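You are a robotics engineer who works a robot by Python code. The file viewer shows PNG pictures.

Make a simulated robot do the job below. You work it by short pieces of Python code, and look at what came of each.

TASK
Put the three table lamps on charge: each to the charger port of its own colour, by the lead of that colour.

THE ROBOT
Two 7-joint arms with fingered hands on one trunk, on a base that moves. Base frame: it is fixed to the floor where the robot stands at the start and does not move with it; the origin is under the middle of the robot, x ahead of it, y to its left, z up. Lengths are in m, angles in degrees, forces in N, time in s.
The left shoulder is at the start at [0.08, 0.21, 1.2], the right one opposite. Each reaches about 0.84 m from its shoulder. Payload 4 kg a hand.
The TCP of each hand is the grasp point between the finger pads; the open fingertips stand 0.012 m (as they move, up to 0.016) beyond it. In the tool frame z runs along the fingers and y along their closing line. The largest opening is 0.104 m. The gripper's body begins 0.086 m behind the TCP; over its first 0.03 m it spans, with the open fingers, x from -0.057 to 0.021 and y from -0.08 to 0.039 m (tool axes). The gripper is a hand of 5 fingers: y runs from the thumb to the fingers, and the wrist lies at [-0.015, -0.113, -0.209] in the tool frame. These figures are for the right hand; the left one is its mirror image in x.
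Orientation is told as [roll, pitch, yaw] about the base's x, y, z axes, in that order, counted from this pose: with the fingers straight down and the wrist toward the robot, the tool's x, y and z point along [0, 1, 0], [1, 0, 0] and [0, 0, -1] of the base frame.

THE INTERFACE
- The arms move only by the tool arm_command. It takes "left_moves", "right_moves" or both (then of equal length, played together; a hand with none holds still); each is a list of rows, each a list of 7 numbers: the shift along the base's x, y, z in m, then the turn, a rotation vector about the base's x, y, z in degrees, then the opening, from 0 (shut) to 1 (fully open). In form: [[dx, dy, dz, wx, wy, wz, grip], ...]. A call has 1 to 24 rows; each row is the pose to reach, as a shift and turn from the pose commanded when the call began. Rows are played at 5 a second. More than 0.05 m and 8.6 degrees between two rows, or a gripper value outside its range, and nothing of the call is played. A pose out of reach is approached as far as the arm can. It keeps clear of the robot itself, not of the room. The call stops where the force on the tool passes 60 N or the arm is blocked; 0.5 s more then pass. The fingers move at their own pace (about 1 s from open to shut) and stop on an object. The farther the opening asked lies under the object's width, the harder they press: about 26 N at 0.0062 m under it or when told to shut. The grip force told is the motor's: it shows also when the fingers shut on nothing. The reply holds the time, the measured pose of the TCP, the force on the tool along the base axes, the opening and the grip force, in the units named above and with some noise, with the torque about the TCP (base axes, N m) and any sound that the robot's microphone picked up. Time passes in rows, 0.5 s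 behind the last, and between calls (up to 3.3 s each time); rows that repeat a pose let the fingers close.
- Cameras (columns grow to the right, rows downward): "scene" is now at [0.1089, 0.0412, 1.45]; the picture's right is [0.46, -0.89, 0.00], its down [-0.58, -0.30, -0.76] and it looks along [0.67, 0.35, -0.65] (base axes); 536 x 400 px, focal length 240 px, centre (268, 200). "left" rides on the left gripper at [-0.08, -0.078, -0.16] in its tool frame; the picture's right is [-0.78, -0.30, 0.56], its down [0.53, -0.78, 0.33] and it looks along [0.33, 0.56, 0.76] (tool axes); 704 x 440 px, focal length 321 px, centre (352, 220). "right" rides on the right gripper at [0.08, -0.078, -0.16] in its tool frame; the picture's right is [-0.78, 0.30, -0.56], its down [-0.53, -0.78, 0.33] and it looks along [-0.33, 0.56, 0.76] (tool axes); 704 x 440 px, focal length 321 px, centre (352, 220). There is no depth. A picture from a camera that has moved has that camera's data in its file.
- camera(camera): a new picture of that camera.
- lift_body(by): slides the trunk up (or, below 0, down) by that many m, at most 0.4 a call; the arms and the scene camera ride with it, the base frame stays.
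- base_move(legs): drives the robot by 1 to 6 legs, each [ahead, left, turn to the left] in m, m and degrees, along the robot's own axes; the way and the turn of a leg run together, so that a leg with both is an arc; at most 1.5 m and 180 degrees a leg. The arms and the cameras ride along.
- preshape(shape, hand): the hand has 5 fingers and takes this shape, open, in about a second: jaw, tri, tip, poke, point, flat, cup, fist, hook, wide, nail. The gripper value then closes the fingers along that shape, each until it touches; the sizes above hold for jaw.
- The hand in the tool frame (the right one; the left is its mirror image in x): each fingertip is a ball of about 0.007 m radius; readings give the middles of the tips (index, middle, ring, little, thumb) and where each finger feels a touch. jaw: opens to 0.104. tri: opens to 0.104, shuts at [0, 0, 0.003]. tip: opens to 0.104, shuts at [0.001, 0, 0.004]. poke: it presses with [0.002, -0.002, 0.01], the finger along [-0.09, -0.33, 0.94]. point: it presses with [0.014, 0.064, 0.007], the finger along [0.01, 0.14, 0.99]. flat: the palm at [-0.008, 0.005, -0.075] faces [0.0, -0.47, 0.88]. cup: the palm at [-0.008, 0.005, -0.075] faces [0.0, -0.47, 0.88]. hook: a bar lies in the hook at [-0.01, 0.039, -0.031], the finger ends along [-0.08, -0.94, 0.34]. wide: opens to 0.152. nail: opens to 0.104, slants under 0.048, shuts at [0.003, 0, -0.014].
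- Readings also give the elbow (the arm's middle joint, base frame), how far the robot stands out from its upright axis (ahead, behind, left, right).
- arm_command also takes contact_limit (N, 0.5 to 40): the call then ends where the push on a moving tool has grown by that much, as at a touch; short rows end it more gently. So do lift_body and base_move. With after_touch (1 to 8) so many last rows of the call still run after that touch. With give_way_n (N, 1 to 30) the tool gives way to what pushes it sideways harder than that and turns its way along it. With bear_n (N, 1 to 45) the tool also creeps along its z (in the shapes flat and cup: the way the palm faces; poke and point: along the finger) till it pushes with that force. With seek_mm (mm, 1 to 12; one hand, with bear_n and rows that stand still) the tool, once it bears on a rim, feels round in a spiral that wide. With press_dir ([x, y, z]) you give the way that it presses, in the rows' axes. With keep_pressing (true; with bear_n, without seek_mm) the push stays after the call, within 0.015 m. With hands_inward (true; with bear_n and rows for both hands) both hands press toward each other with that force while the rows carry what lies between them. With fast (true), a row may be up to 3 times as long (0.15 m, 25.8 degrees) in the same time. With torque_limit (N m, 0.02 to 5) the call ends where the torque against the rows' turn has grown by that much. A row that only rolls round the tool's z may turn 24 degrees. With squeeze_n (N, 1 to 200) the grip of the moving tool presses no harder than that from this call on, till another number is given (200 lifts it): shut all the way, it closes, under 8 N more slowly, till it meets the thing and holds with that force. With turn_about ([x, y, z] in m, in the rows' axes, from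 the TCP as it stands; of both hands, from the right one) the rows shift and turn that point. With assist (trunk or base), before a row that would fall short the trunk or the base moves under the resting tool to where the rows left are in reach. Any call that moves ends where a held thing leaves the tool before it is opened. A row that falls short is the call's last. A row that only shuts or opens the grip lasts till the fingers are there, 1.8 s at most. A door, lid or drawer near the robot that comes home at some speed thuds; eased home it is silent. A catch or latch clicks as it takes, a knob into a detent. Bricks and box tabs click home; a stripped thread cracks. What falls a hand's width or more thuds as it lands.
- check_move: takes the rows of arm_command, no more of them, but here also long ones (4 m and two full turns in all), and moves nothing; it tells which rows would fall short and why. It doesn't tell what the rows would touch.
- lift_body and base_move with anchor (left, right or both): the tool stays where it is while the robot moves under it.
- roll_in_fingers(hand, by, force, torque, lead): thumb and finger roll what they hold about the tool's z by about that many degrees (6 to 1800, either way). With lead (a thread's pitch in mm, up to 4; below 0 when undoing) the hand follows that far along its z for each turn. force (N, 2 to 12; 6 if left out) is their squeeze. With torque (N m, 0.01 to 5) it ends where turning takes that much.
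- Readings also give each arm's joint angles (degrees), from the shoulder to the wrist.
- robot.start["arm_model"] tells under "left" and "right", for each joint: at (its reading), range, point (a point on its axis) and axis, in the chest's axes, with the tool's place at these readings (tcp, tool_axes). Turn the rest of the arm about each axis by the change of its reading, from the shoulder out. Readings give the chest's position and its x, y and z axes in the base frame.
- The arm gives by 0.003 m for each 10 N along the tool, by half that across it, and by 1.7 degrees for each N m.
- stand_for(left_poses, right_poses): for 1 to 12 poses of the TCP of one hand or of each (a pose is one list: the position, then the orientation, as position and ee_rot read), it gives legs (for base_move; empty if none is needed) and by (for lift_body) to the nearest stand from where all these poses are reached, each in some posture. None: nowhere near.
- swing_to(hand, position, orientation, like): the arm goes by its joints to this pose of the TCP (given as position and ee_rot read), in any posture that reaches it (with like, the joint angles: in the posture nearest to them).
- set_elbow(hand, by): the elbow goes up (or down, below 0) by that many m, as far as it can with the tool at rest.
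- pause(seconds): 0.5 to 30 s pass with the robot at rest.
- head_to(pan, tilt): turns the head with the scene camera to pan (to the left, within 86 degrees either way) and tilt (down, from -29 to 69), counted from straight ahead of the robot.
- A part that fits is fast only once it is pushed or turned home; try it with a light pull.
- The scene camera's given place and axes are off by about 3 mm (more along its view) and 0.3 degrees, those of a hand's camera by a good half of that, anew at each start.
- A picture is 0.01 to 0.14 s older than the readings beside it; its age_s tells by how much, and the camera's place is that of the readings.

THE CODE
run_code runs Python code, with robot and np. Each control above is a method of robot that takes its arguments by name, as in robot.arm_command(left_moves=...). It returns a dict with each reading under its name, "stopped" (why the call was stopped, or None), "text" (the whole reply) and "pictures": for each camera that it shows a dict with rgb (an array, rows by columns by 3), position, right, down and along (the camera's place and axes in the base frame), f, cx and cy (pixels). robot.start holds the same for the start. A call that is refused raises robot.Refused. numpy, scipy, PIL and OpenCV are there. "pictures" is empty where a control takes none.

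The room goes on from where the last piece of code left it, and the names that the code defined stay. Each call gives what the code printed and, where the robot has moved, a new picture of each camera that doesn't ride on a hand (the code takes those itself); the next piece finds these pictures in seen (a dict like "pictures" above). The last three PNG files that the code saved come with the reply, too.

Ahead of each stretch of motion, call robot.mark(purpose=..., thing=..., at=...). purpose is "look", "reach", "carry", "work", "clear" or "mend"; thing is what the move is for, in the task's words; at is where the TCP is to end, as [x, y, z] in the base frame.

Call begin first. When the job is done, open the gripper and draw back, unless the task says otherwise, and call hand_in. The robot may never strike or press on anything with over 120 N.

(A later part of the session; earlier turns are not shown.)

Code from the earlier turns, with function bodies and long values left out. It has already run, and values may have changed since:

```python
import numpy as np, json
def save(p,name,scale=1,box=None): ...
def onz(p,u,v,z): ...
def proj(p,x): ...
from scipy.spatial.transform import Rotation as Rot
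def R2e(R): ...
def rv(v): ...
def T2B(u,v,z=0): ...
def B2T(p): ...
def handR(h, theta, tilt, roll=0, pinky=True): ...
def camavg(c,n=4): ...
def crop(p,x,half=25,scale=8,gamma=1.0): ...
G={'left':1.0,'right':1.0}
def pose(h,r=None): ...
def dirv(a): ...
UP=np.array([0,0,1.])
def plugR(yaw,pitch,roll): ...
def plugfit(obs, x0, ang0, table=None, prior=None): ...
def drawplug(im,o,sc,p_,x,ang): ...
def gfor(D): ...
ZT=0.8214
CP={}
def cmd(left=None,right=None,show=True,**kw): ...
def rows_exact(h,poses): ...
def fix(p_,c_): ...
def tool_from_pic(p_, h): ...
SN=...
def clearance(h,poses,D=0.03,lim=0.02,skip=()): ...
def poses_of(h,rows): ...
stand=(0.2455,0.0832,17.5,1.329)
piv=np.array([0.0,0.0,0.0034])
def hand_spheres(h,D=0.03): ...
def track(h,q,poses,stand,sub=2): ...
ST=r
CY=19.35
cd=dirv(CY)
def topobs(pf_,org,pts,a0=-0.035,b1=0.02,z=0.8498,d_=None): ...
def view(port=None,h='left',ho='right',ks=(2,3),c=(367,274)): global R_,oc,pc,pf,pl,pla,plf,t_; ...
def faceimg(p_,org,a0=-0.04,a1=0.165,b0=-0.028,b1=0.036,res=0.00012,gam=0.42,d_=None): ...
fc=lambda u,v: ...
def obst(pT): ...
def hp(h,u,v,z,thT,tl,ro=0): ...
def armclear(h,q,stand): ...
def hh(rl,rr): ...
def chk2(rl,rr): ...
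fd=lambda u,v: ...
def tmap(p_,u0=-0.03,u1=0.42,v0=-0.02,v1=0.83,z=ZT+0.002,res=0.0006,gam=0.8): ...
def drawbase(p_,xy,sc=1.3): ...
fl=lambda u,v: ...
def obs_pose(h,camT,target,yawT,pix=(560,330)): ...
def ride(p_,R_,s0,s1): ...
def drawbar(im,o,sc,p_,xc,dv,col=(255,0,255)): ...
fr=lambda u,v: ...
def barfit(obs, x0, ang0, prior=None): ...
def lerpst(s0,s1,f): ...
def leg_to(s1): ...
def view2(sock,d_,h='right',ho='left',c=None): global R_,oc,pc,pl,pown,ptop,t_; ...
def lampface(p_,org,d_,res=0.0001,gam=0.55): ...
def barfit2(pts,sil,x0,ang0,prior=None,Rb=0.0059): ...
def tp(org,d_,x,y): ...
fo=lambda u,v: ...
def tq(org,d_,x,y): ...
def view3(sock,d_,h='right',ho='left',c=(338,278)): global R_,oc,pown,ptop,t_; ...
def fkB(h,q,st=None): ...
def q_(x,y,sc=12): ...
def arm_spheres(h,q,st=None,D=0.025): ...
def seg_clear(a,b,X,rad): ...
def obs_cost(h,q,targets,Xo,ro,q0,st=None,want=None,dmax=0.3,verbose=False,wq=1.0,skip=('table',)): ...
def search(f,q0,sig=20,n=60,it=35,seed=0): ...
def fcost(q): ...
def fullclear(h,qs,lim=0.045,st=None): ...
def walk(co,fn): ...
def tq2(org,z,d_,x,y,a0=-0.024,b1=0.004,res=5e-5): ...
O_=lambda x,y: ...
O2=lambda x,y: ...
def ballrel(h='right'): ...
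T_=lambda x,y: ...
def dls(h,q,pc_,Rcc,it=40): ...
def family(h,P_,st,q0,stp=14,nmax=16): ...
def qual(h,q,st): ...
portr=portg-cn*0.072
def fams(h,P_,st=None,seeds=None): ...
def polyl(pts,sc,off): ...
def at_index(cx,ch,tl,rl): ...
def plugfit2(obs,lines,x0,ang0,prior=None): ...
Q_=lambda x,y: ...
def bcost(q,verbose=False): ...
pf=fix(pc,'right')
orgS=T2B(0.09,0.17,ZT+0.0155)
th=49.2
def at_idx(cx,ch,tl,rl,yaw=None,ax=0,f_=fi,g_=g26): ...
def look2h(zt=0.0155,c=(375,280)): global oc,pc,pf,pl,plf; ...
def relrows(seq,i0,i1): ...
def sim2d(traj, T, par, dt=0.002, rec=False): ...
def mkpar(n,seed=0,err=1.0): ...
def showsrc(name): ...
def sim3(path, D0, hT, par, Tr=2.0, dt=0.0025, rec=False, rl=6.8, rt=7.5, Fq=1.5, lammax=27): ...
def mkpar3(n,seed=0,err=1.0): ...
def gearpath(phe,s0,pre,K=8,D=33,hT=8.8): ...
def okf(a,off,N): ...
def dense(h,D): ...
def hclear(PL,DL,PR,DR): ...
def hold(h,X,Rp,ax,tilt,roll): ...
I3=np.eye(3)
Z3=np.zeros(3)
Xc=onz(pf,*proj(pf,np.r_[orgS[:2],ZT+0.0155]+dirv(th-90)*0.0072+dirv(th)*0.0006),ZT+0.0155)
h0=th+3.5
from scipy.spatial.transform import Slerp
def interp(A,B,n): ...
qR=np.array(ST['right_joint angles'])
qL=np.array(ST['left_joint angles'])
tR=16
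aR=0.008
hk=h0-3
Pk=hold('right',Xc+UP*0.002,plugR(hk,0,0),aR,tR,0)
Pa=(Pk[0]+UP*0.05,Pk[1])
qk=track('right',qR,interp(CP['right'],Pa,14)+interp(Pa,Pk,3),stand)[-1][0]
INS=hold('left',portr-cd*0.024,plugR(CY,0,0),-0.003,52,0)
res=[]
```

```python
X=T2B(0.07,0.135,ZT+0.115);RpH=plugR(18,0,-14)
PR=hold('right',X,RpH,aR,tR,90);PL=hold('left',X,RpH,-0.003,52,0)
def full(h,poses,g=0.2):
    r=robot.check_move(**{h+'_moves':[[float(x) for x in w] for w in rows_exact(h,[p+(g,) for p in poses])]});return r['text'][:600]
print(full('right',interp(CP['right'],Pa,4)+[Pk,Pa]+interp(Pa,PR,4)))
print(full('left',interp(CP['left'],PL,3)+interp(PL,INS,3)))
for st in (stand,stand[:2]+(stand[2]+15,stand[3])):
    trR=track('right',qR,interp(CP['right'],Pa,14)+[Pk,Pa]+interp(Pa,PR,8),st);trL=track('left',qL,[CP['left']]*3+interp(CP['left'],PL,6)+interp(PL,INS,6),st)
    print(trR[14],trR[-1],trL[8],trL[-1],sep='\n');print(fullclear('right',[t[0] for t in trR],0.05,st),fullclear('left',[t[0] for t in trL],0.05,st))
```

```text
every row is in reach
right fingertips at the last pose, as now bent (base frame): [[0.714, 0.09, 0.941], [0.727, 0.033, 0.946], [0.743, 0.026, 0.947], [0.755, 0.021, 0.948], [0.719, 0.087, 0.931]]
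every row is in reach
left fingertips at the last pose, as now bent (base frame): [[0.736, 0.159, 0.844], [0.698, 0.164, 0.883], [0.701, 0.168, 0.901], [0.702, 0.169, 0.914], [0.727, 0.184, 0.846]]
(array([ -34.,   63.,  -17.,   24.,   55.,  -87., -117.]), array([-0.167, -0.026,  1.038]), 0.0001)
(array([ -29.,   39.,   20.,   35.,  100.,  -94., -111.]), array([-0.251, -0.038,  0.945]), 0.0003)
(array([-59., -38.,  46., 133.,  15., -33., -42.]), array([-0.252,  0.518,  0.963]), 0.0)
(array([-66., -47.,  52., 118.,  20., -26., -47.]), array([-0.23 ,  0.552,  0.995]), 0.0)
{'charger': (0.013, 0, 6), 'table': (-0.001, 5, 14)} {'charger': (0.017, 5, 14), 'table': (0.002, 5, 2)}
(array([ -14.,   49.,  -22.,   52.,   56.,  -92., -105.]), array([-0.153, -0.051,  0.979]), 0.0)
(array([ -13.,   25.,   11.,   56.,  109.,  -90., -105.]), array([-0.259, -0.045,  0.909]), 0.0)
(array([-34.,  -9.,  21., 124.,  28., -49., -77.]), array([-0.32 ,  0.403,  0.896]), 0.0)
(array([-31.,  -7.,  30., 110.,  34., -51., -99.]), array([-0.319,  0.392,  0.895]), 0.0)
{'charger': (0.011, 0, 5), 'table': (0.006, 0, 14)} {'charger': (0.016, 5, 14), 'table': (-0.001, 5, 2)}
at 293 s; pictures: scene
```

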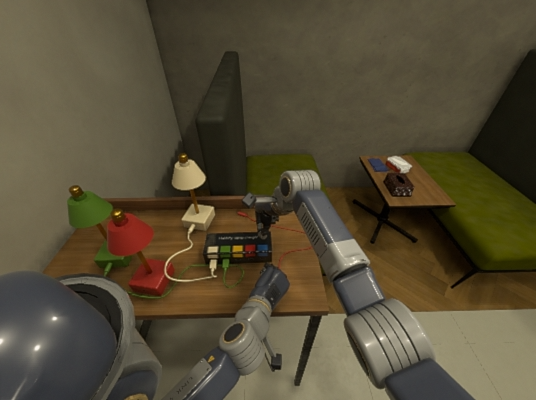

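```python
aR=0.0085;aL=-0.004;g36=gfor(0.036);g38=gfor(0.038)
Pk=hold('right',Xc+UP*0.0015,plugR(hk,0,0),aR,tR,0);Pa=(Pk[0]+UP*0.026,Pk[1])
XH=T2B(0.07,0.135,ZT+0.115);RpH=plugR(18,0,-14)
PR=hold('right',XH,RpH,aR,tR,90);PL=hold('left',XH,RpH,aL,52,0)
from scipy.interpolate import PchipInterpolator
def timed(h,keys,n):
    # keys: list of (row index, pos, R, grip); smooth path from the commanded pose
    ts=[0]+[k[0] for k in keys];V=[[0]*6+[G[h]]]+rows_exact(h,[k[1:] for k in keys])
    if keys[0][0]>0 and len(keys[0])==4: pass
    ts=[-1]+ts+[n+1];V=[V[0]]+V+[V[-1]]
    f=PchipInterpolator(ts,np.array(V));return [list(map(float,f(i))) for i in range(1,n+1)]
def steps(rows):
    a=np.r_[np.zeros((1,7)),np.array(rows)];return np.linalg.norm(np.diff(a[:,:3],axis=0),axis=1).max().round(3),max(np.degrees((Rot.from_rotvec(np.radians(a[i+1,3:6]))*Rot.from_rotvec(np.radians(a[i,3:6])).inv()).magnitude()) for i in range(len(rows))).round(1)
def hh2(rl,rr):
    m=[hclear(a,wl[6]*0.104+0.015,b,wr[6]*0.104+0.015) for a,b,wl,wr in zip(poses_of('left',rl),poses_of('right',rr),rl,rr)];i=int(np.argmin([x[0] for x in m]));return m[i],i
p0,Ra=CP['left']
WL=(PL[0]-dirv(18)*0.06+dirv(108)*0.035-UP*0.035,PL[1])
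rl=timed('left',[(2,p0+dirv(th+90)*0.001+UP*0.002,Ra,g38),(4,p0+UP*0.026-dirv(th)*0.008,Ra,g38),(13,WL[0],WL[1],g38)],22)
p1,Rb=CP['right'];mid=interp(CP['right'],Pa,2)[0]
rr=timed('right',[(3,p1+UP*0.003,Rb,0.0),(12,mid[0]+UP*0.035,mid[1],g36),(19,Pa[0]+UP*0.012,Pa[1],g36),(22,Pa[0],Pa[1],g36)],22)
print(G,steps(rl),steps(rr),hh2(rl,rr));print(clearance('left',poses_of('left',rl),0.038,0.025),clearance('right',poses_of('right',rr),0.036,0.025))
print([hclear(WL,0.038,P_,0.024)[0] for P_ in [Pa,Pk,Pa]+interp(Pa,PR,8)])
print(chk2(rl,rr))
trL=track('left',qL,poses_of('left',rl),stand);print(trL[-1],fullclear('left',[t[0] for t in trL],0.06))
```

```text
{'left': 0.10865384615384617, 'right': 0.0} (np.float64(0.014), np.float64(5.1)) (np.float64(0.012), np.float64(9.8)) ((np.float64(41.9), 'ttip', 'iPIP-i'), 21)
{'table': (0.006, 'tIP', 0)} {'charger': (0.022, 'tIP', 20)}
[np.float64(43.9), np.float64(37.1), np.float64(43.9), np.float64(48.9), np.float64(51.1), np.float64(53.8), np.float64(56.9), np.float64(59.8), np.float64(62.7), np.float64(62.6), np.float64(60.7)]
every row is in reach
left 
(array([-44., -55.,  22., 135., -16., -14., -18.]), array([-0.316,  0.565,  1.034]), 0.0001) {'charger': (0.036, 0, 1), 'table': (0.002, 5, 0)}
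at 293 s; pictures: scene
```

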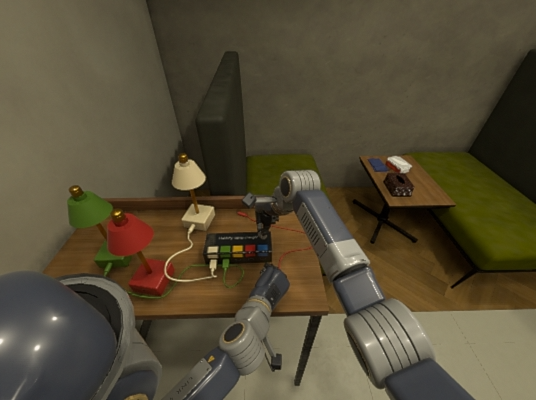

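```python
WL=(PL[0]-dirv(18)*0.042+dirv(108)*0.018-UP*0.015,hold('left',XH,plugR(22,0,-8),aL,52,0)[1])
rl=timed('left',[(2,p0+dirv(th+90)*0.001+UP*0.002,Ra,g38),(4,p0+UP*0.026-dirv(th)*0.008,Ra,g38),(14,WL[0],WL[1],g38)],23)
m3=interp(CP['right'],Pa,10)
rr=timed('right',[(3,p1+UP*0.008,m3[0][1],0.0),(11,m3[4][0]+UP*0.035,m3[4][1],g36),(20,Pa[0]+UP*0.012,m3[9][1],g36),(23,Pa[0],Pa[1],g36)],23)
print(steps(rl),steps(rr),hh2(rl,rr));print(clearance('left',poses_of('left',rl),0.038,0.025),clearance('right',poses_of('right',rr),0.036,0.025))
print([hclear(WL,0.038,P_,0.024)[0] for P_ in [Pa,Pk,Pa]+interp(Pa,PR,8)])
print(chk2(rl,rr))
trL=track('left',qL,poses_of('left',rl),stand);print(trL[-1],fullclear('left',[t[0] for t in trL],0.06))
trR=track('right',qR,poses_of('right',rr),stand);print(trR[-1],fullclear('right',[t[0] for t in trR],0.06))
def armarm(ql,qr):
    a,ra=arm_spheres('left',ql)[:2];b,rb=arm_spheres('right',qr)[:2];return round((np.linalg.norm(a[:,None]-b[None],axis=2)-ra[:,None]-rb[None]).min(),3)
print([armarm(a[0],b[0]) for a,b in zip(trL,trR)])
```

```text
(np.float64(0.015), np.float64(4.1)) (np.float64(0.009), np.float64(7.6)) ((np.float64(21.0), 'ttip', 'i-iMCP'), 22)
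{'table': (0.006, 'tIP', 0)} {'charger': (0.022, 'tIP', 21)}
[np.float64(21.4), np.float64(17.0), np.float64(21.4), np.float64(25.5), np.float64(29.7), np.float64(32.0), np.float64(33.7), np.float64(35.6), np.float64(37.3), np.float64(39.4), np.float64(34.9)]
every row is in reach
left 
(array([-41., -39.,  22., 139.,  -5., -37., -38.]), array([-0.31 ,  0.511,  0.97 ]), 0.0001) {'charger': (0.036, 0, 1), 'table': (0.002, 5, 0)}
(array([ -34.,   64.,  -17.,   28.,   55.,  -90., -114.]), array([-0.165, -0.027,  1.041]), 0.0) {'charger': (0.025, 6, 20), 'table': (0.029, 5, 21)}
[np.float64(0.063), np.float64(0.06), np.float64(0.073), np.float64(0.067), np.float64(0.06), np.float64(0.061), np.float64(0.061), np.float64(0.067), np.float64(0.061), np.float64(0.061), np.float64(0.058), np.float64(0.055), np.float64(0.059), np.float64(0.058), np.float64(0.063), np.float64(0.054), np.float64(0.043), np.float64(0.032), np.float64(0.026), np.float64(0.024), np.float64(0.023), np.float64(0.02), np.float64(0.019)]
at 293 s; pictures: scene
```

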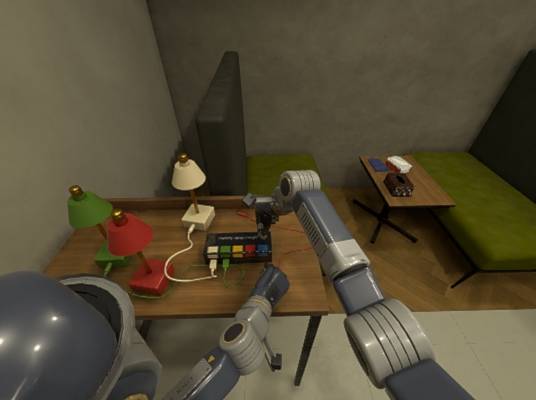

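```python
WL=(PL[0]-dirv(18)*0.042+dirv(108)*0.03-UP*0.02,WL[1])
rl=timed('left',[(2,p0+dirv(th+90)*0.001+UP*0.002,Ra,g38),(4,p0+UP*0.026-dirv(th)*0.008,Ra,g38),(14,WL[0],WL[1],g38)],23)
print(steps(rl),hh2(rl,rr),hclear(WL,0.038,Pk,0.036))
seqR=[m3[4],Pa,Pk,Pa]+interp(Pa,PR,3)+[PR,PR,PR];seqL=[WL]*7+[(PL[0]-RpH[:,0]*0.02,PL[1]),PL,PL]
r=robot.check_move(left_moves=[[float(x) for x in w] for w in rows_exact('left',[p+(g38,) for p in seqL])],right_moves=[[float(x) for x in w] for w in rows_exact('right',[p+(gfor(0.0236),) for p in seqR])]);print(r['text'][:900])
```

```text
(np.float64(0.014), np.float64(4.1)) ((np.float64(21.6), 'ttip', 'i-iMCP'), 22) (np.float64(17.5), 'ttip', 'iMCP')
every row is in reach
left fingertips at the last pose, as now bent (base frame): [[0.708, 0.074, 0.939], [0.667, 0.088, 0.972], [0.668, 0.096, 0.989], [0.668, 0.1, 1.001], [0.699, 0.099, 0.934]]
right fingertips at the last pose, as now bent (base frame): [[0.714, 0.091, 0.941], [0.728, 0.034, 0.946], [0.744, 0.026, 0.947], [0.755, 0.021, 0.948], [0.719, 0.087, 0.931]]
at 293 s; pictures: scene
```

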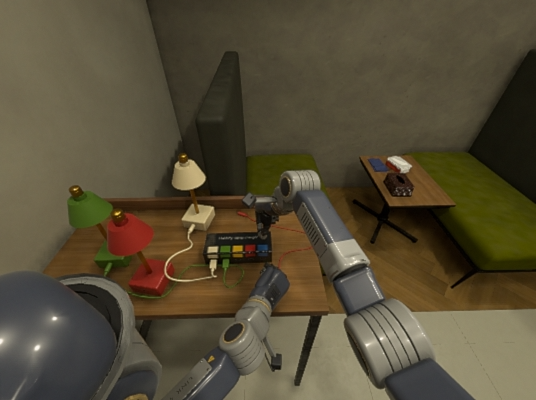

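```python
WL=(PL[0]-dirv(18)*0.054+dirv(108)*0.018-UP*0.025,WL[1])
rl=timed('left',[(2,p0+dirv(th+90)*0.001+UP*0.002,Ra,g38),(4,p0+UP*0.026-dirv(th)*0.008,Ra,g38),(14,WL[0],WL[1],g38)],23)
print(steps(rl),hh2(rl,rr),hclear(WL,0.038,Pk,0.036));c_=chk2(rl,rr);print(c_)
trL=track('left',qL,poses_of('left',rl),stand);print(trL[-1],fullclear('left',[t[0] for t in trL],0.06))
if c_.startswith('every'):
    robot.mark(purpose='mend',thing='red lead, flat plug (right hand takes it to turn it flat)',at=list(map(float,Pa[0])))
    r=cmd(left=rl,right=rr)
```

```text
(np.float64(0.014), np.float64(4.1)) ((np.float64(35.4), 'ttip', 'i-iMCP'), 22) (np.float64(28.8), 'ttip', 'iMCP')
every row is in reach
left 
(array([-40., -42.,  17., 138., -13., -34., -32.]), array([-0.316,  0.52 ,  0.981]), 0.0001) {'charger': (0.036, 0, 1), 'table': (0.002, 5, 0)}
t 298.3 stopped: None {}
  left [0.6466, 0.0845, 0.9145] [51.9, -8.3, -68.1] F [-0.6, -0.5, 0.1] T [-0.01, 0.04, -0.01] w 0.0218 gf 0.1
     q [-39.5, -43.0, 15.9, 138.7, -14.6, -33.7, -30.6] elbowT [-0.312  0.524  0.984] tips [0.0001, 0.018, 0.0044] [0.0, -0.0197, 0.0032]
  right [0.7275, 0.127, 0.8597] [-15.9, -0.1, 139.5] F [-0.4, 0.0, 0.9] T [0.04, -0.01, -0.01] w 0.0193 gf 0.1
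     q [-33.9, 63.2, -16.3, 29.6, 54.3, -90.4, -113.1] elbowT [-0.17  -0.029  1.037] tips [0.0009, 0.0171, 0.004] [0.0, -0.0182, 0.0029]
   >> left joints allow a turn about the tool's z of: [60.0, -30.0]
   >> right joints allow a turn about the tool's z of: [90.0, -20.0]
at 298 s; pictures: scene
```

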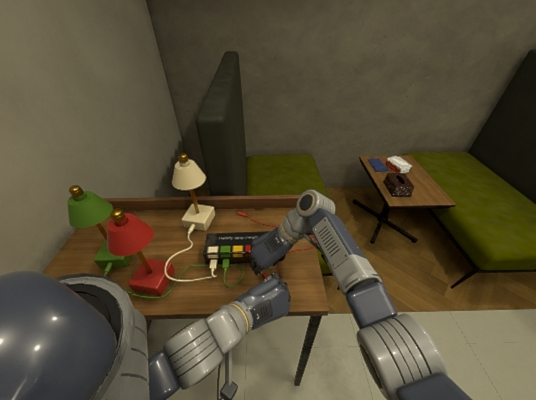

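```python
pc=camavg('right',6);pf=fix(pc,'right');pl=camavg('left',6);plf=fix(pl,'left')
ac=(h0,0,90)
i1,oc1=crop(pf,Xc+UP*0.008,45,10,0.6);i2,oc2=crop(plf,Xc+UP*0.012,45,10,0.55);print(oc1,oc2)
drawplug(i1,np.array(oc1),10,pf,Xc,ac).save('a.png');drawplug(i2,np.array(oc2),10,plf,Xc,ac).save('b.png');save(pc,'c.png',2)
tr_,Rr_=tool_from_pic(pc,'right');print(tr_,CP['right'][0])
```

```text
(271, 229) (395, 273)
[0.72839179 0.12579457 0.8600982 ] [0.72749156 0.12776793 0.85991829]
at 298 s; pictures: a.png, b.png, c.png
```

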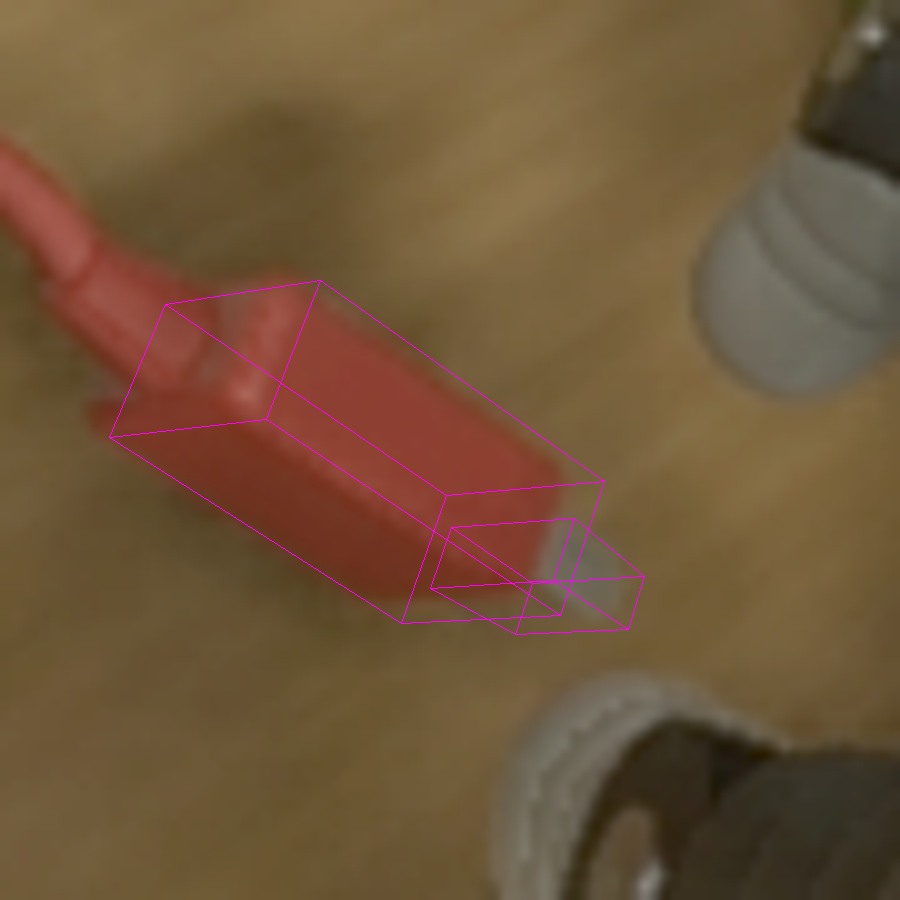

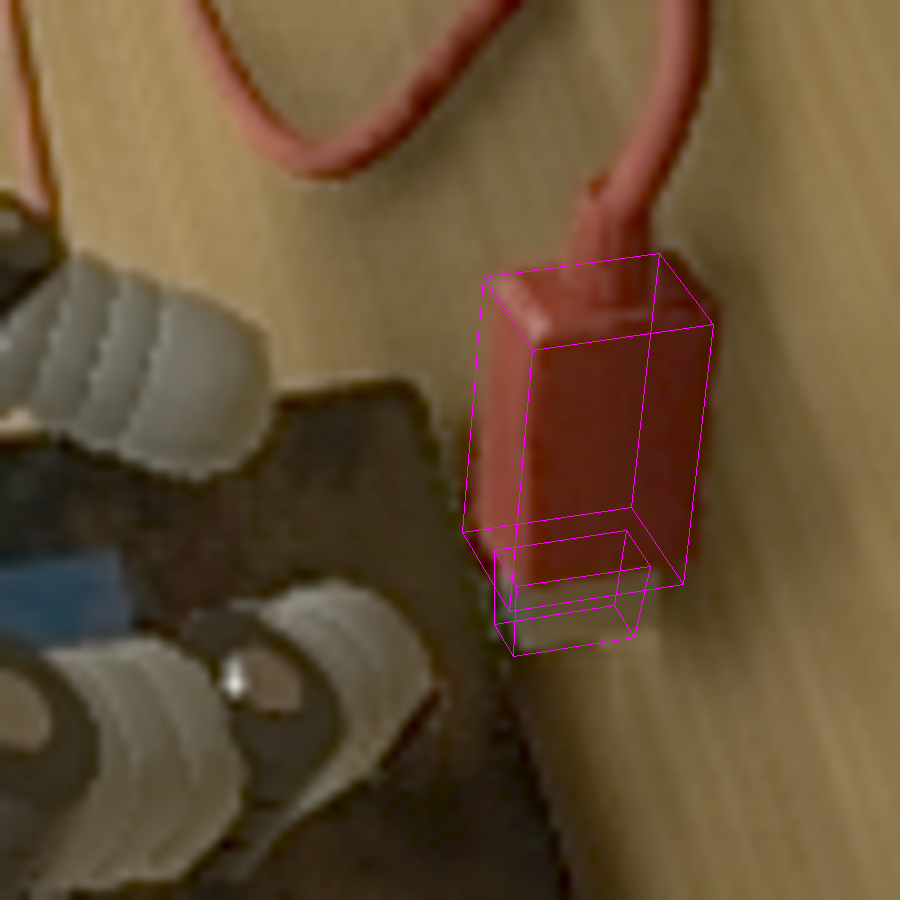

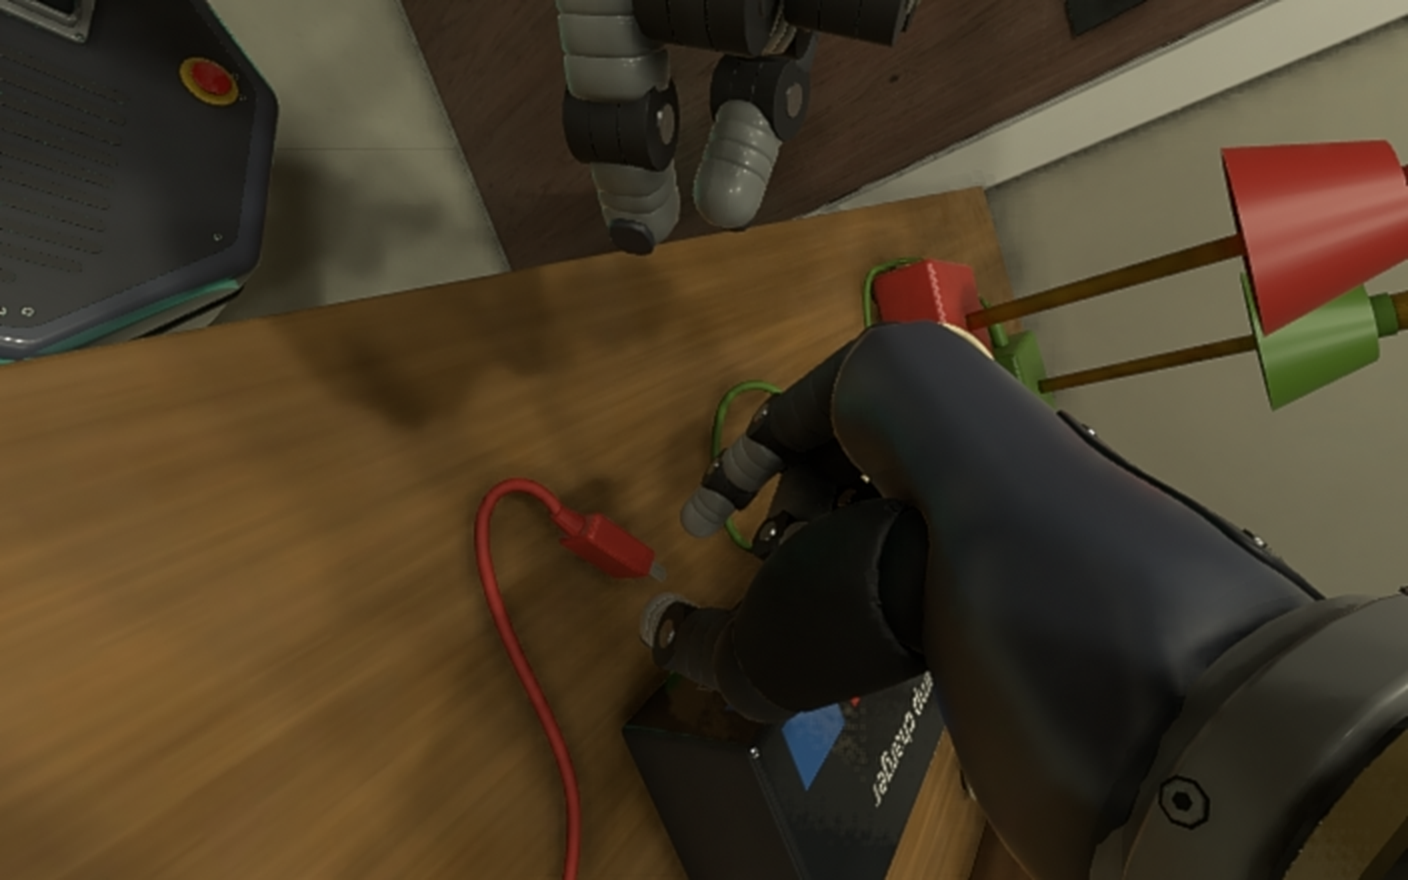

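```python
Q_=lambda x,y:(oc1[0]+x/10,oc1[1]+y/10)
obs=[(pf,'rbl',Q_(288,265)),(pf,'rtl',Q_(240,402)),(pf,'fbl',Q_(569,466)),(pf,'ftl',Q_(530,597)),(pf,'ftr',Q_(380,599)),(pf,'rtr',Q_(80,413))]
for dz in (0,-0.0012):
    xr,ar,res=plugfit(obs,Xc,ac,table=ZT+dz);print(B2T(xr).round(4),ar,res,(xr-Xc)@dirv(h0)*1e3,(xr-Xc)@dirv(h0+90)*1e3)
print([ (np.round(x,4)) for x in (pose('right')[0],tr_)])
# the right fingertips as the left camera sees them
for k in (0,4):
    Xf=tr_+Rr_@np.array(ST['right_fingertips'][k]);print(k,(proj(plf,Xf)-np.array(oc2))*10,(proj(pf,Xf)-np.array(oc1))*10)
```

```text
[0.092  0.1626 0.8294] [53.34330769 -0.37779565 91.61599364] [ 0.3 -0.3 -0.6  0.1  1.  -0.3  0.2  0.1 -0.6  0.1 -0.2  0.2 -0.  -0.2] -2.827759717965351 -0.00911852989114445
[0.0925 0.1636 0.8281] [53.19376993 -0.21562913 91.51012759] [ 0.3 -0.2 -0.6  0.1  0.8 -0.3  0.1  0.  -0.6  0.1  0.   0.2 -0.  -0.1] -1.9238680047498564 0.5404053298474829
[array([0.7275, 0.127 , 0.8597]), array([0.7284, 0.1258, 0.8601])]
0 [339.30115142 678.47061464] [805.42490303 278.75015736]
4 [179.01829669 382.163877  ] [644.01736232 803.84793113]
at 298 s; pictures: none, as the robot has not moved
```

```python
xr,ar,res=plugfit(obs,Xc,ac,table=ZT-0.0007)
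Xp=np.r_[xr[:2],ZT+0.00775]
Pk=hold('right',Xp+UP*0.0016,plugR(hk+1,0,0),aR,tR,0)
CP['right']=(np.r_[tr_[:2],CP['right'][0][2]],CP['right'][1])
rr=timed('right',[(2,Pk[0]+UP*0.014,Pk[1],g36),(5,Pk[0],Pk[1],g36)],5);rr+= [rr[-1][:6]+[0.0]]
print(np.round(rr,4))
robot.mark(purpose='reach',thing='red lead, flat plug',at=list(map(float,Pk[0])))
r=cmd(right=rr,squeeze_n=7)
pc=camavg('right',6);pf=fix(pc,'right');pl=camavg('left',6);plf=fix(pl,'left')
i1,oc1=crop(pf,Xp+UP*0.002,36,14,0.6);i2,oc2=crop(plf,Xp+UP*0.004,36,14,0.55);print(oc1,oc2)
drawplug(i1,np.array(oc1),14,pf,xr,ar).save('a.png');i2.save('b.png')
```

```text
[[-0.0013  0.0002 -0.0046 -0.     -0.      0.5     0.2019]
 [-0.0026  0.0004 -0.0119 -0.     -0.      1.      0.2019]
 [-0.0026  0.0004 -0.0179 -0.     -0.      1.      0.2019]
 [-0.0026  0.0004 -0.0234 -0.     -0.      1.      0.2019]
 [-0.0026  0.0004 -0.0259 -0.     -0.      1.      0.2019]
 [-0.0026  0.0004 -0.0259 -0.     -0.      1.      0.    ]]
t 300.9 stopped: None {}
  right [0.7249, 0.1282, 0.8326] [-15.8, 0.0, 140.5] F [-0.3, -0.6, 0.1] T [0.02, 0.02, -0.03] w 0.0071 gf 6.7
     q [-34.6, 62.8, -16.3, 25.3, 54.3, -87.8, -116.9] elbowT [-0.165 -0.024  1.034] tips [0.0011, 0.0097, 0.0041] [0.0002, -0.0106, 0.0031]
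   >> right_touch: [[0.0007, 0.0056, 0.0043], -, -, -, [0.0005, -0.0046, 0.0026]]
   >> right joints allow a turn about the tool's z of: [90.0, -10.0]
(297, 239) (413, 279)
at 301 s; pictures: scene, a.png, b.png
```

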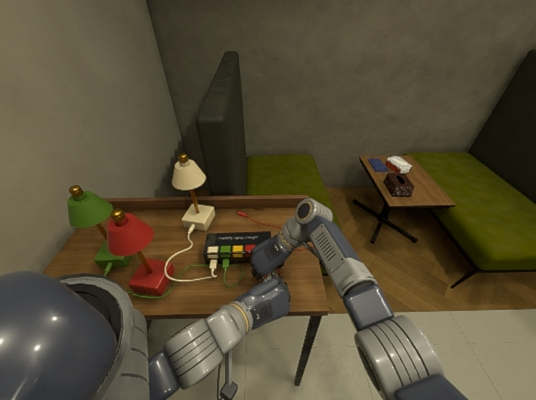

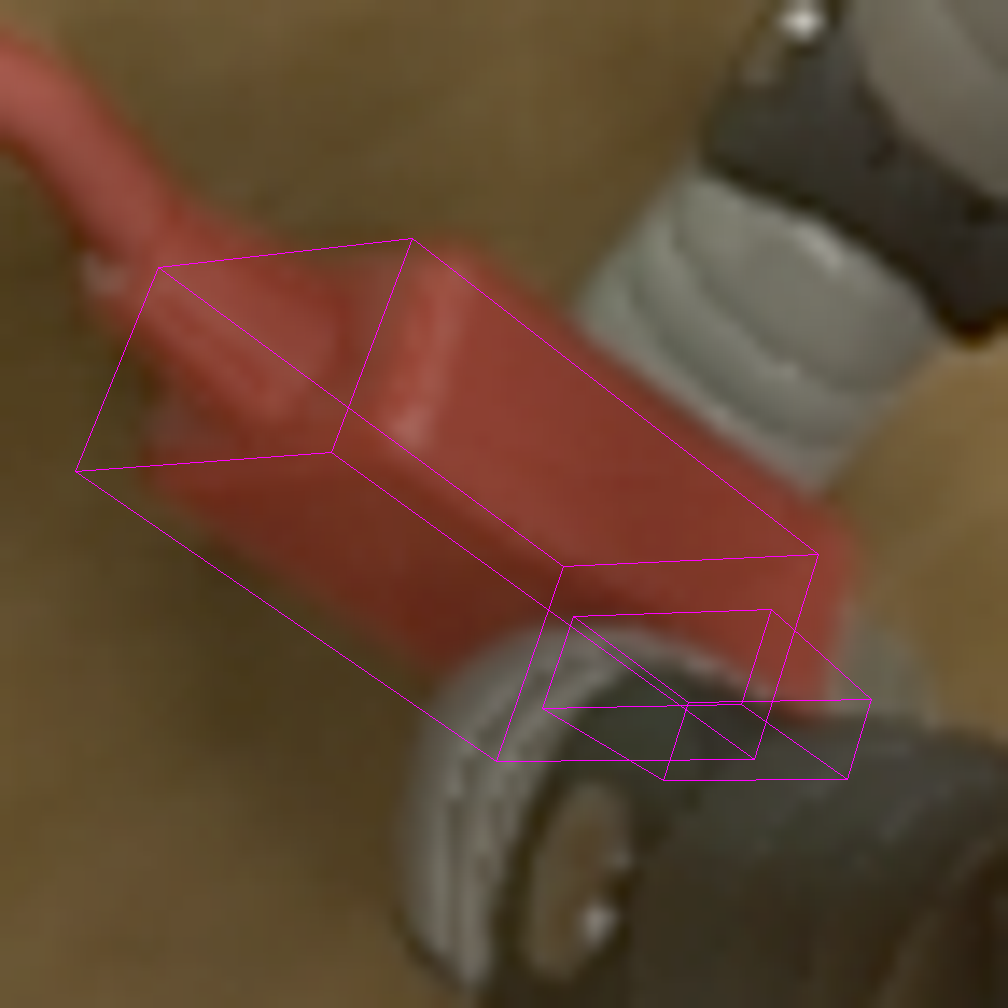

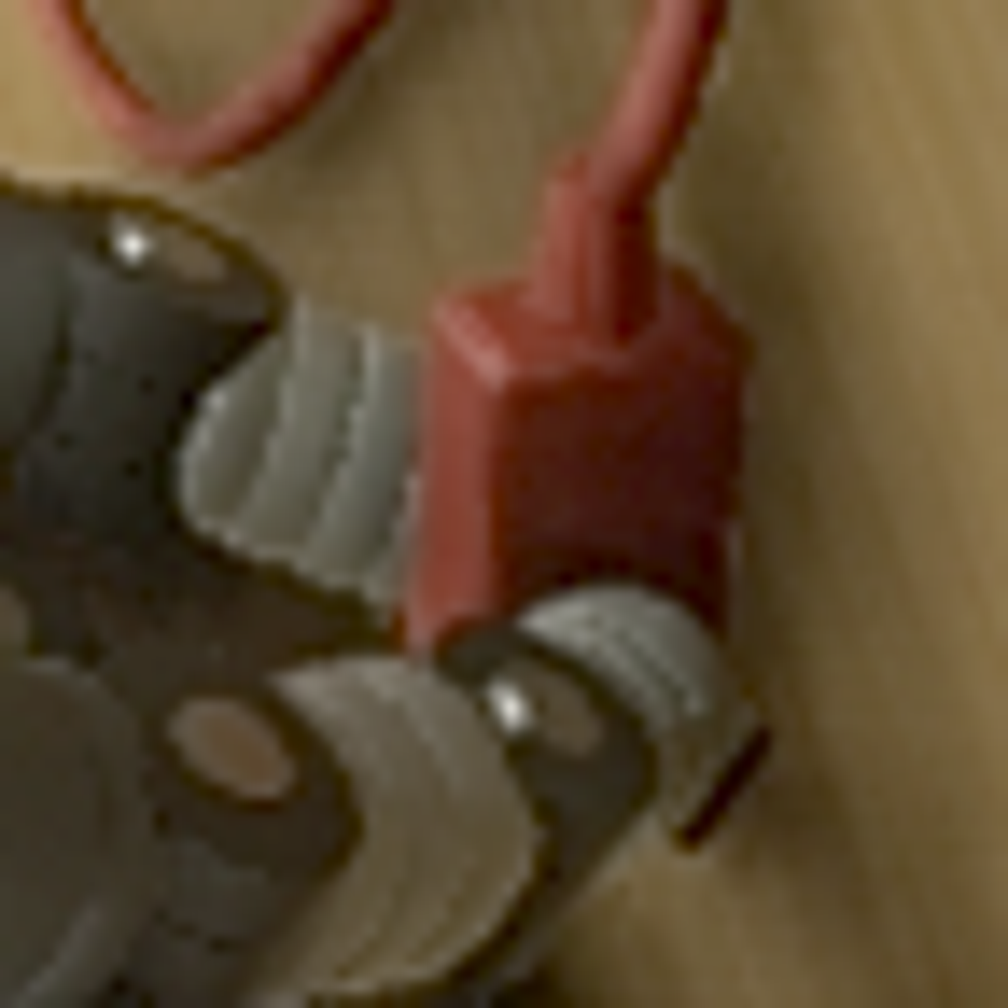

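```python
tr_,Rr_=tool_from_pic(pc,'right')
Q_=lambda x,y:(oc1[0]+x/14,oc1[1]+y/14)
obs=[(pf,'rbl',Q_(468,232)),(pf,'rtl',Q_(396,458)),(pf,'fbl',Q_(868,540)),(pf,'ftl',Q_(815,738)),(pf,'rtr',Q_(130,478))]
def pinchprior(h,t,R,axis=2):
    a,b=[t+R@np.array(ST[h+'_fingertips'][k]) for k in (0,4)];m=(a+b)/2;d=(a-b)/np.linalg.norm(a-b)
    return lambda x,Rp:np.r_[(x[:3]-m)@Rp[:,axis]*2000,np.cross(d,Rp[:,axis])*15]
xr,ar,res=plugfit(obs,xr,ar,prior=pinchprior('right',tr_,Rr_));print(B2T(xr).round(4),ar,res)
Rp=plugR(*ar)
for k in (0,4): print(k,(Rp.T@(tr_+Rr_@np.array(ST['right_fingertips'][k])-xr)*1e3).round(1))
inR=(Rr_.T@(xr-tr_),Rr_.T@Rp@rv([90,0,0]).T);print(inR[0],tr_,CP['right'][0])
i1,oc1=crop(pf,Xp+UP*0.002,36,14,0.6);drawplug(i1,np.array(oc1),14,pf,xr,ar).save('a.png')
```

```text
[0.0927 0.1641 0.8307] [54.61366694 -1.04271759 88.99396203] [-0.1  0.1  0.2 -0.6 -0.1 -0.2  0.   0.5 -0.1  0.3 -0.1 -0.3 -0.5 -0.6]
0 [  8.6   0.9 -10.1]
4 [ 7.8  1.7 10.2]
[ 0.0088471  -0.00102365  0.00248196] [0.72532237 0.12806733 0.83549723] [0.72574835 0.12621123 0.83401829]
at 301 s; pictures: a.png
```

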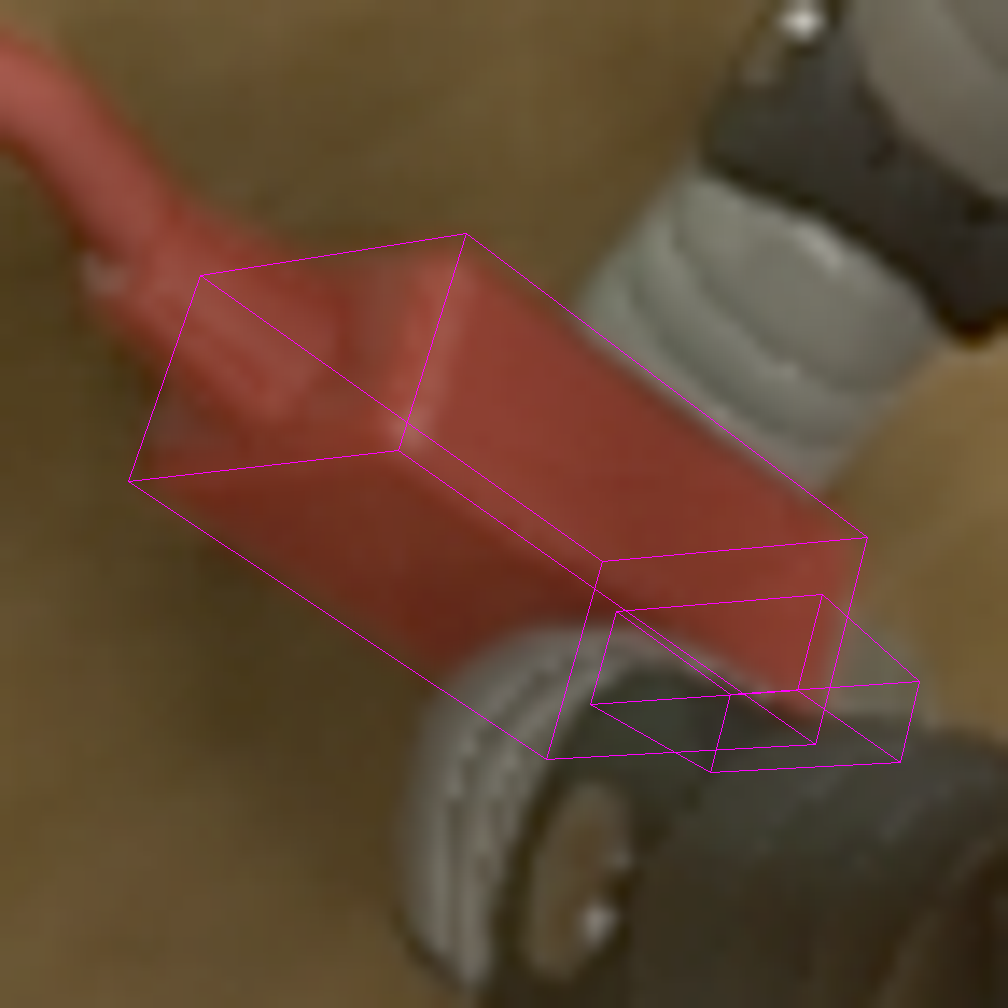

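```python
CP['right']=(Pk[0].copy(),Pk[1])
PR=hold('right',XH,RpH,aR,tR,90);PL=hold('left',XH,RpH,aL,52,0)
PLa=(PL[0]-PL[1][:,2]*0.027,PL[1])
m4=interp(Pk,PR,10)
rr=timed('right',[(3,Pk[0]+UP*0.025,m4[0][1],0.0),(8,m4[3][0]+UP*0.035,m4[3][1],0.0),(18,PR[0],PR[1],0.0)],19)
rl=timed('left',[(9,WL[0]+UP*0.012,WL[1],g38),(19,PLa[0],PLa[1],g38)],19)
print(steps(rl),steps(rr),hh2(rl,rr));print(clearance('left',poses_of('left',rl),0.038,0.03),clearance('right',poses_of('right',rr),0.021,0.03))
print(chk2(rl,rr))
qL=np.array(ST['left_joint angles']);qR=np.array(ST['right_joint angles'])
trL=track('left',qL,poses_of('left',rl),stand);print(trL[-1],fullclear('left',[t[0] for t in trL],0.06))
trR=track('right',qR,poses_of('right',rr),stand);print(trR[-1],fullclear('right',[t[0] for t in trR],0.06),[t[0][3] for t in trR])
print([float(armarm(a[0],b[0])) for a,b in zip(trL,trR)])
```

```text
(np.float64(0.007), np.float64(1.1)) (np.float64(0.013), np.float64(6.5)) ((np.float64(8.3), 'itip', 'iDIP-iPIP'), 18)
{} {'charger': (0.027, 't', 0), 'table': (0.019, 'iDIP', 0)}
every row is in reach
left 
(array([-56., -40.,  42., 138.,  11., -35., -38.]), array([-0.264,  0.526,  0.972]), 0.0) {}
(array([ -30.,   39.,   21.,   35.,   99.,  -94., -111.]), array([-0.25 , -0.036,  0.946]), 0.0) {'charger': (0.024, 6, 1), 'table': (0.007, 5, 0)} [np.float64(25.0), np.float64(26.0), np.float64(27.0), np.float64(28.0), np.float64(30.0), np.float64(33.0), np.float64(34.0), np.float64(35.0), np.float64(36.0), np.float64(36.0), np.float64(36.0), np.float64(36.0), np.float64(36.0), np.float64(36.0), np.float64(35.0), np.float64(35.0), np.float64(35.0), np.float64(35.0), np.float64(35.0)]
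[0.03, 0.037, 0.039, 0.038, 0.04, 0.037, 0.043, 0.049, 0.05, 0.05, 0.043, 0.043, 0.041, 0.03, 0.027, 0.017, 0.017, 0.012, 0.007]
at 301 s; pictures: scene
```

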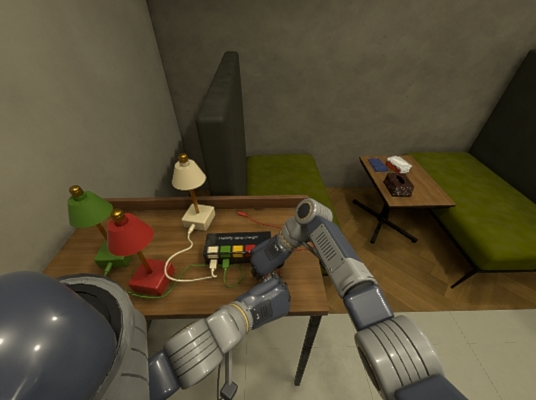

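```python
PLa=(PL[0]-0.028*(RpH[:,0]*np.cos(0.35)-RpH[:,2]*np.sin(0.35)),PL[1])
print([hclear(P_,0.038,PR,0.021)[0] for P_ in [PLa]+interp(PLa,PL,5)])
rl=timed('left',[(9,WL[0]+UP*0.018,WL[1],g38),(19,PLa[0],PLa[1],g38)],19);print(hh2(rl,rr))
robot.mark(purpose='carry',thing='red lead, flat plug (rolled flat for the left hand)',at=list(map(float,PR[0])))
r=cmd(left=rl,right=rr,squeeze_n=7)
pc=camavg('right',6);pf=fix(pc,'right');pl=camavg('left',6);plf=fix(pl,'left')
tr_,Rr_=tool_from_pic(pc,'right');xh=tr_+Rr_@inR[0];Rph=Rr_@inR[1]
def ang_of(Rp): 
    e=Rot.from_matrix(Rp).as_euler('ZYX',degrees=True);return np.array([e[0],-e[1],e[2]])
ah=ang_of(Rph);print(B2T(xh),ah)
i1,oc1=crop(pf,xh,36,14,0.6);i2,oc2=crop(plf,xh,36,14,0.55);print(oc1,oc2)
drawplug(i1,np.array(oc1),14,pf,xh,ah).save('a.png');drawplug(i2,np.array(oc2),14,plf,xh,ah).save('b.png');save(pl,'c.png',2)
```

```text
[np.float64(16.1), np.float64(12.5), np.float64(9.6), np.float64(6.7), np.float64(4.8), np.float64(3.2)]
((np.float64(15.0), 'itip', 'iDIP-iPIP'), 18)
t 304.8 stopped: None {}
  left [0.6753, 0.0798, 0.9476] [51.5, -13.9, -72.2] F [-0.2, 0.2, 0.2] T [-0.02, 0.0, -0.01] w 0.0218 gf 0.0
     q [-52.9, -41.8, 36.8, 138.7, 7.6, -32.9, -36.8] elbowT [-0.267  0.532  0.978] tips [0.0001, 0.018, 0.0044] [0.0, -0.0197, 0.0032]
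  right [0.717, 0.088, 0.9366] [-16.6, -76.0, 108.6] F [0.6, 0.6, 1.2] T [0.03, 0.04, -0.01] w 0.0067 gf 6.5
     q [-29.5, 38.9, 19.3, 35.6, 100.8, -94.1, -110.9] elbowT [-0.249 -0.038  0.947] tips [0.0011, 0.0097, 0.0041] [0.0013, -0.01, 0.0039]
   >> right_touch: [[0.0008, 0.0062, 0.0041], -, -, -, [0.0008, -0.0037, 0.0028]]
   >> left joints allow a turn about the tool's z of: [50.0, -40.0]
   >> right joints allow a turn about the tool's z of: [280.0, -50.0]
[0.0703 0.1369 0.9352] [19.80906074  3.84061572 74.74748933]
(297, 239) (337, 263)
at 305 s; pictures: scene, a.png, b.png, c.png
```

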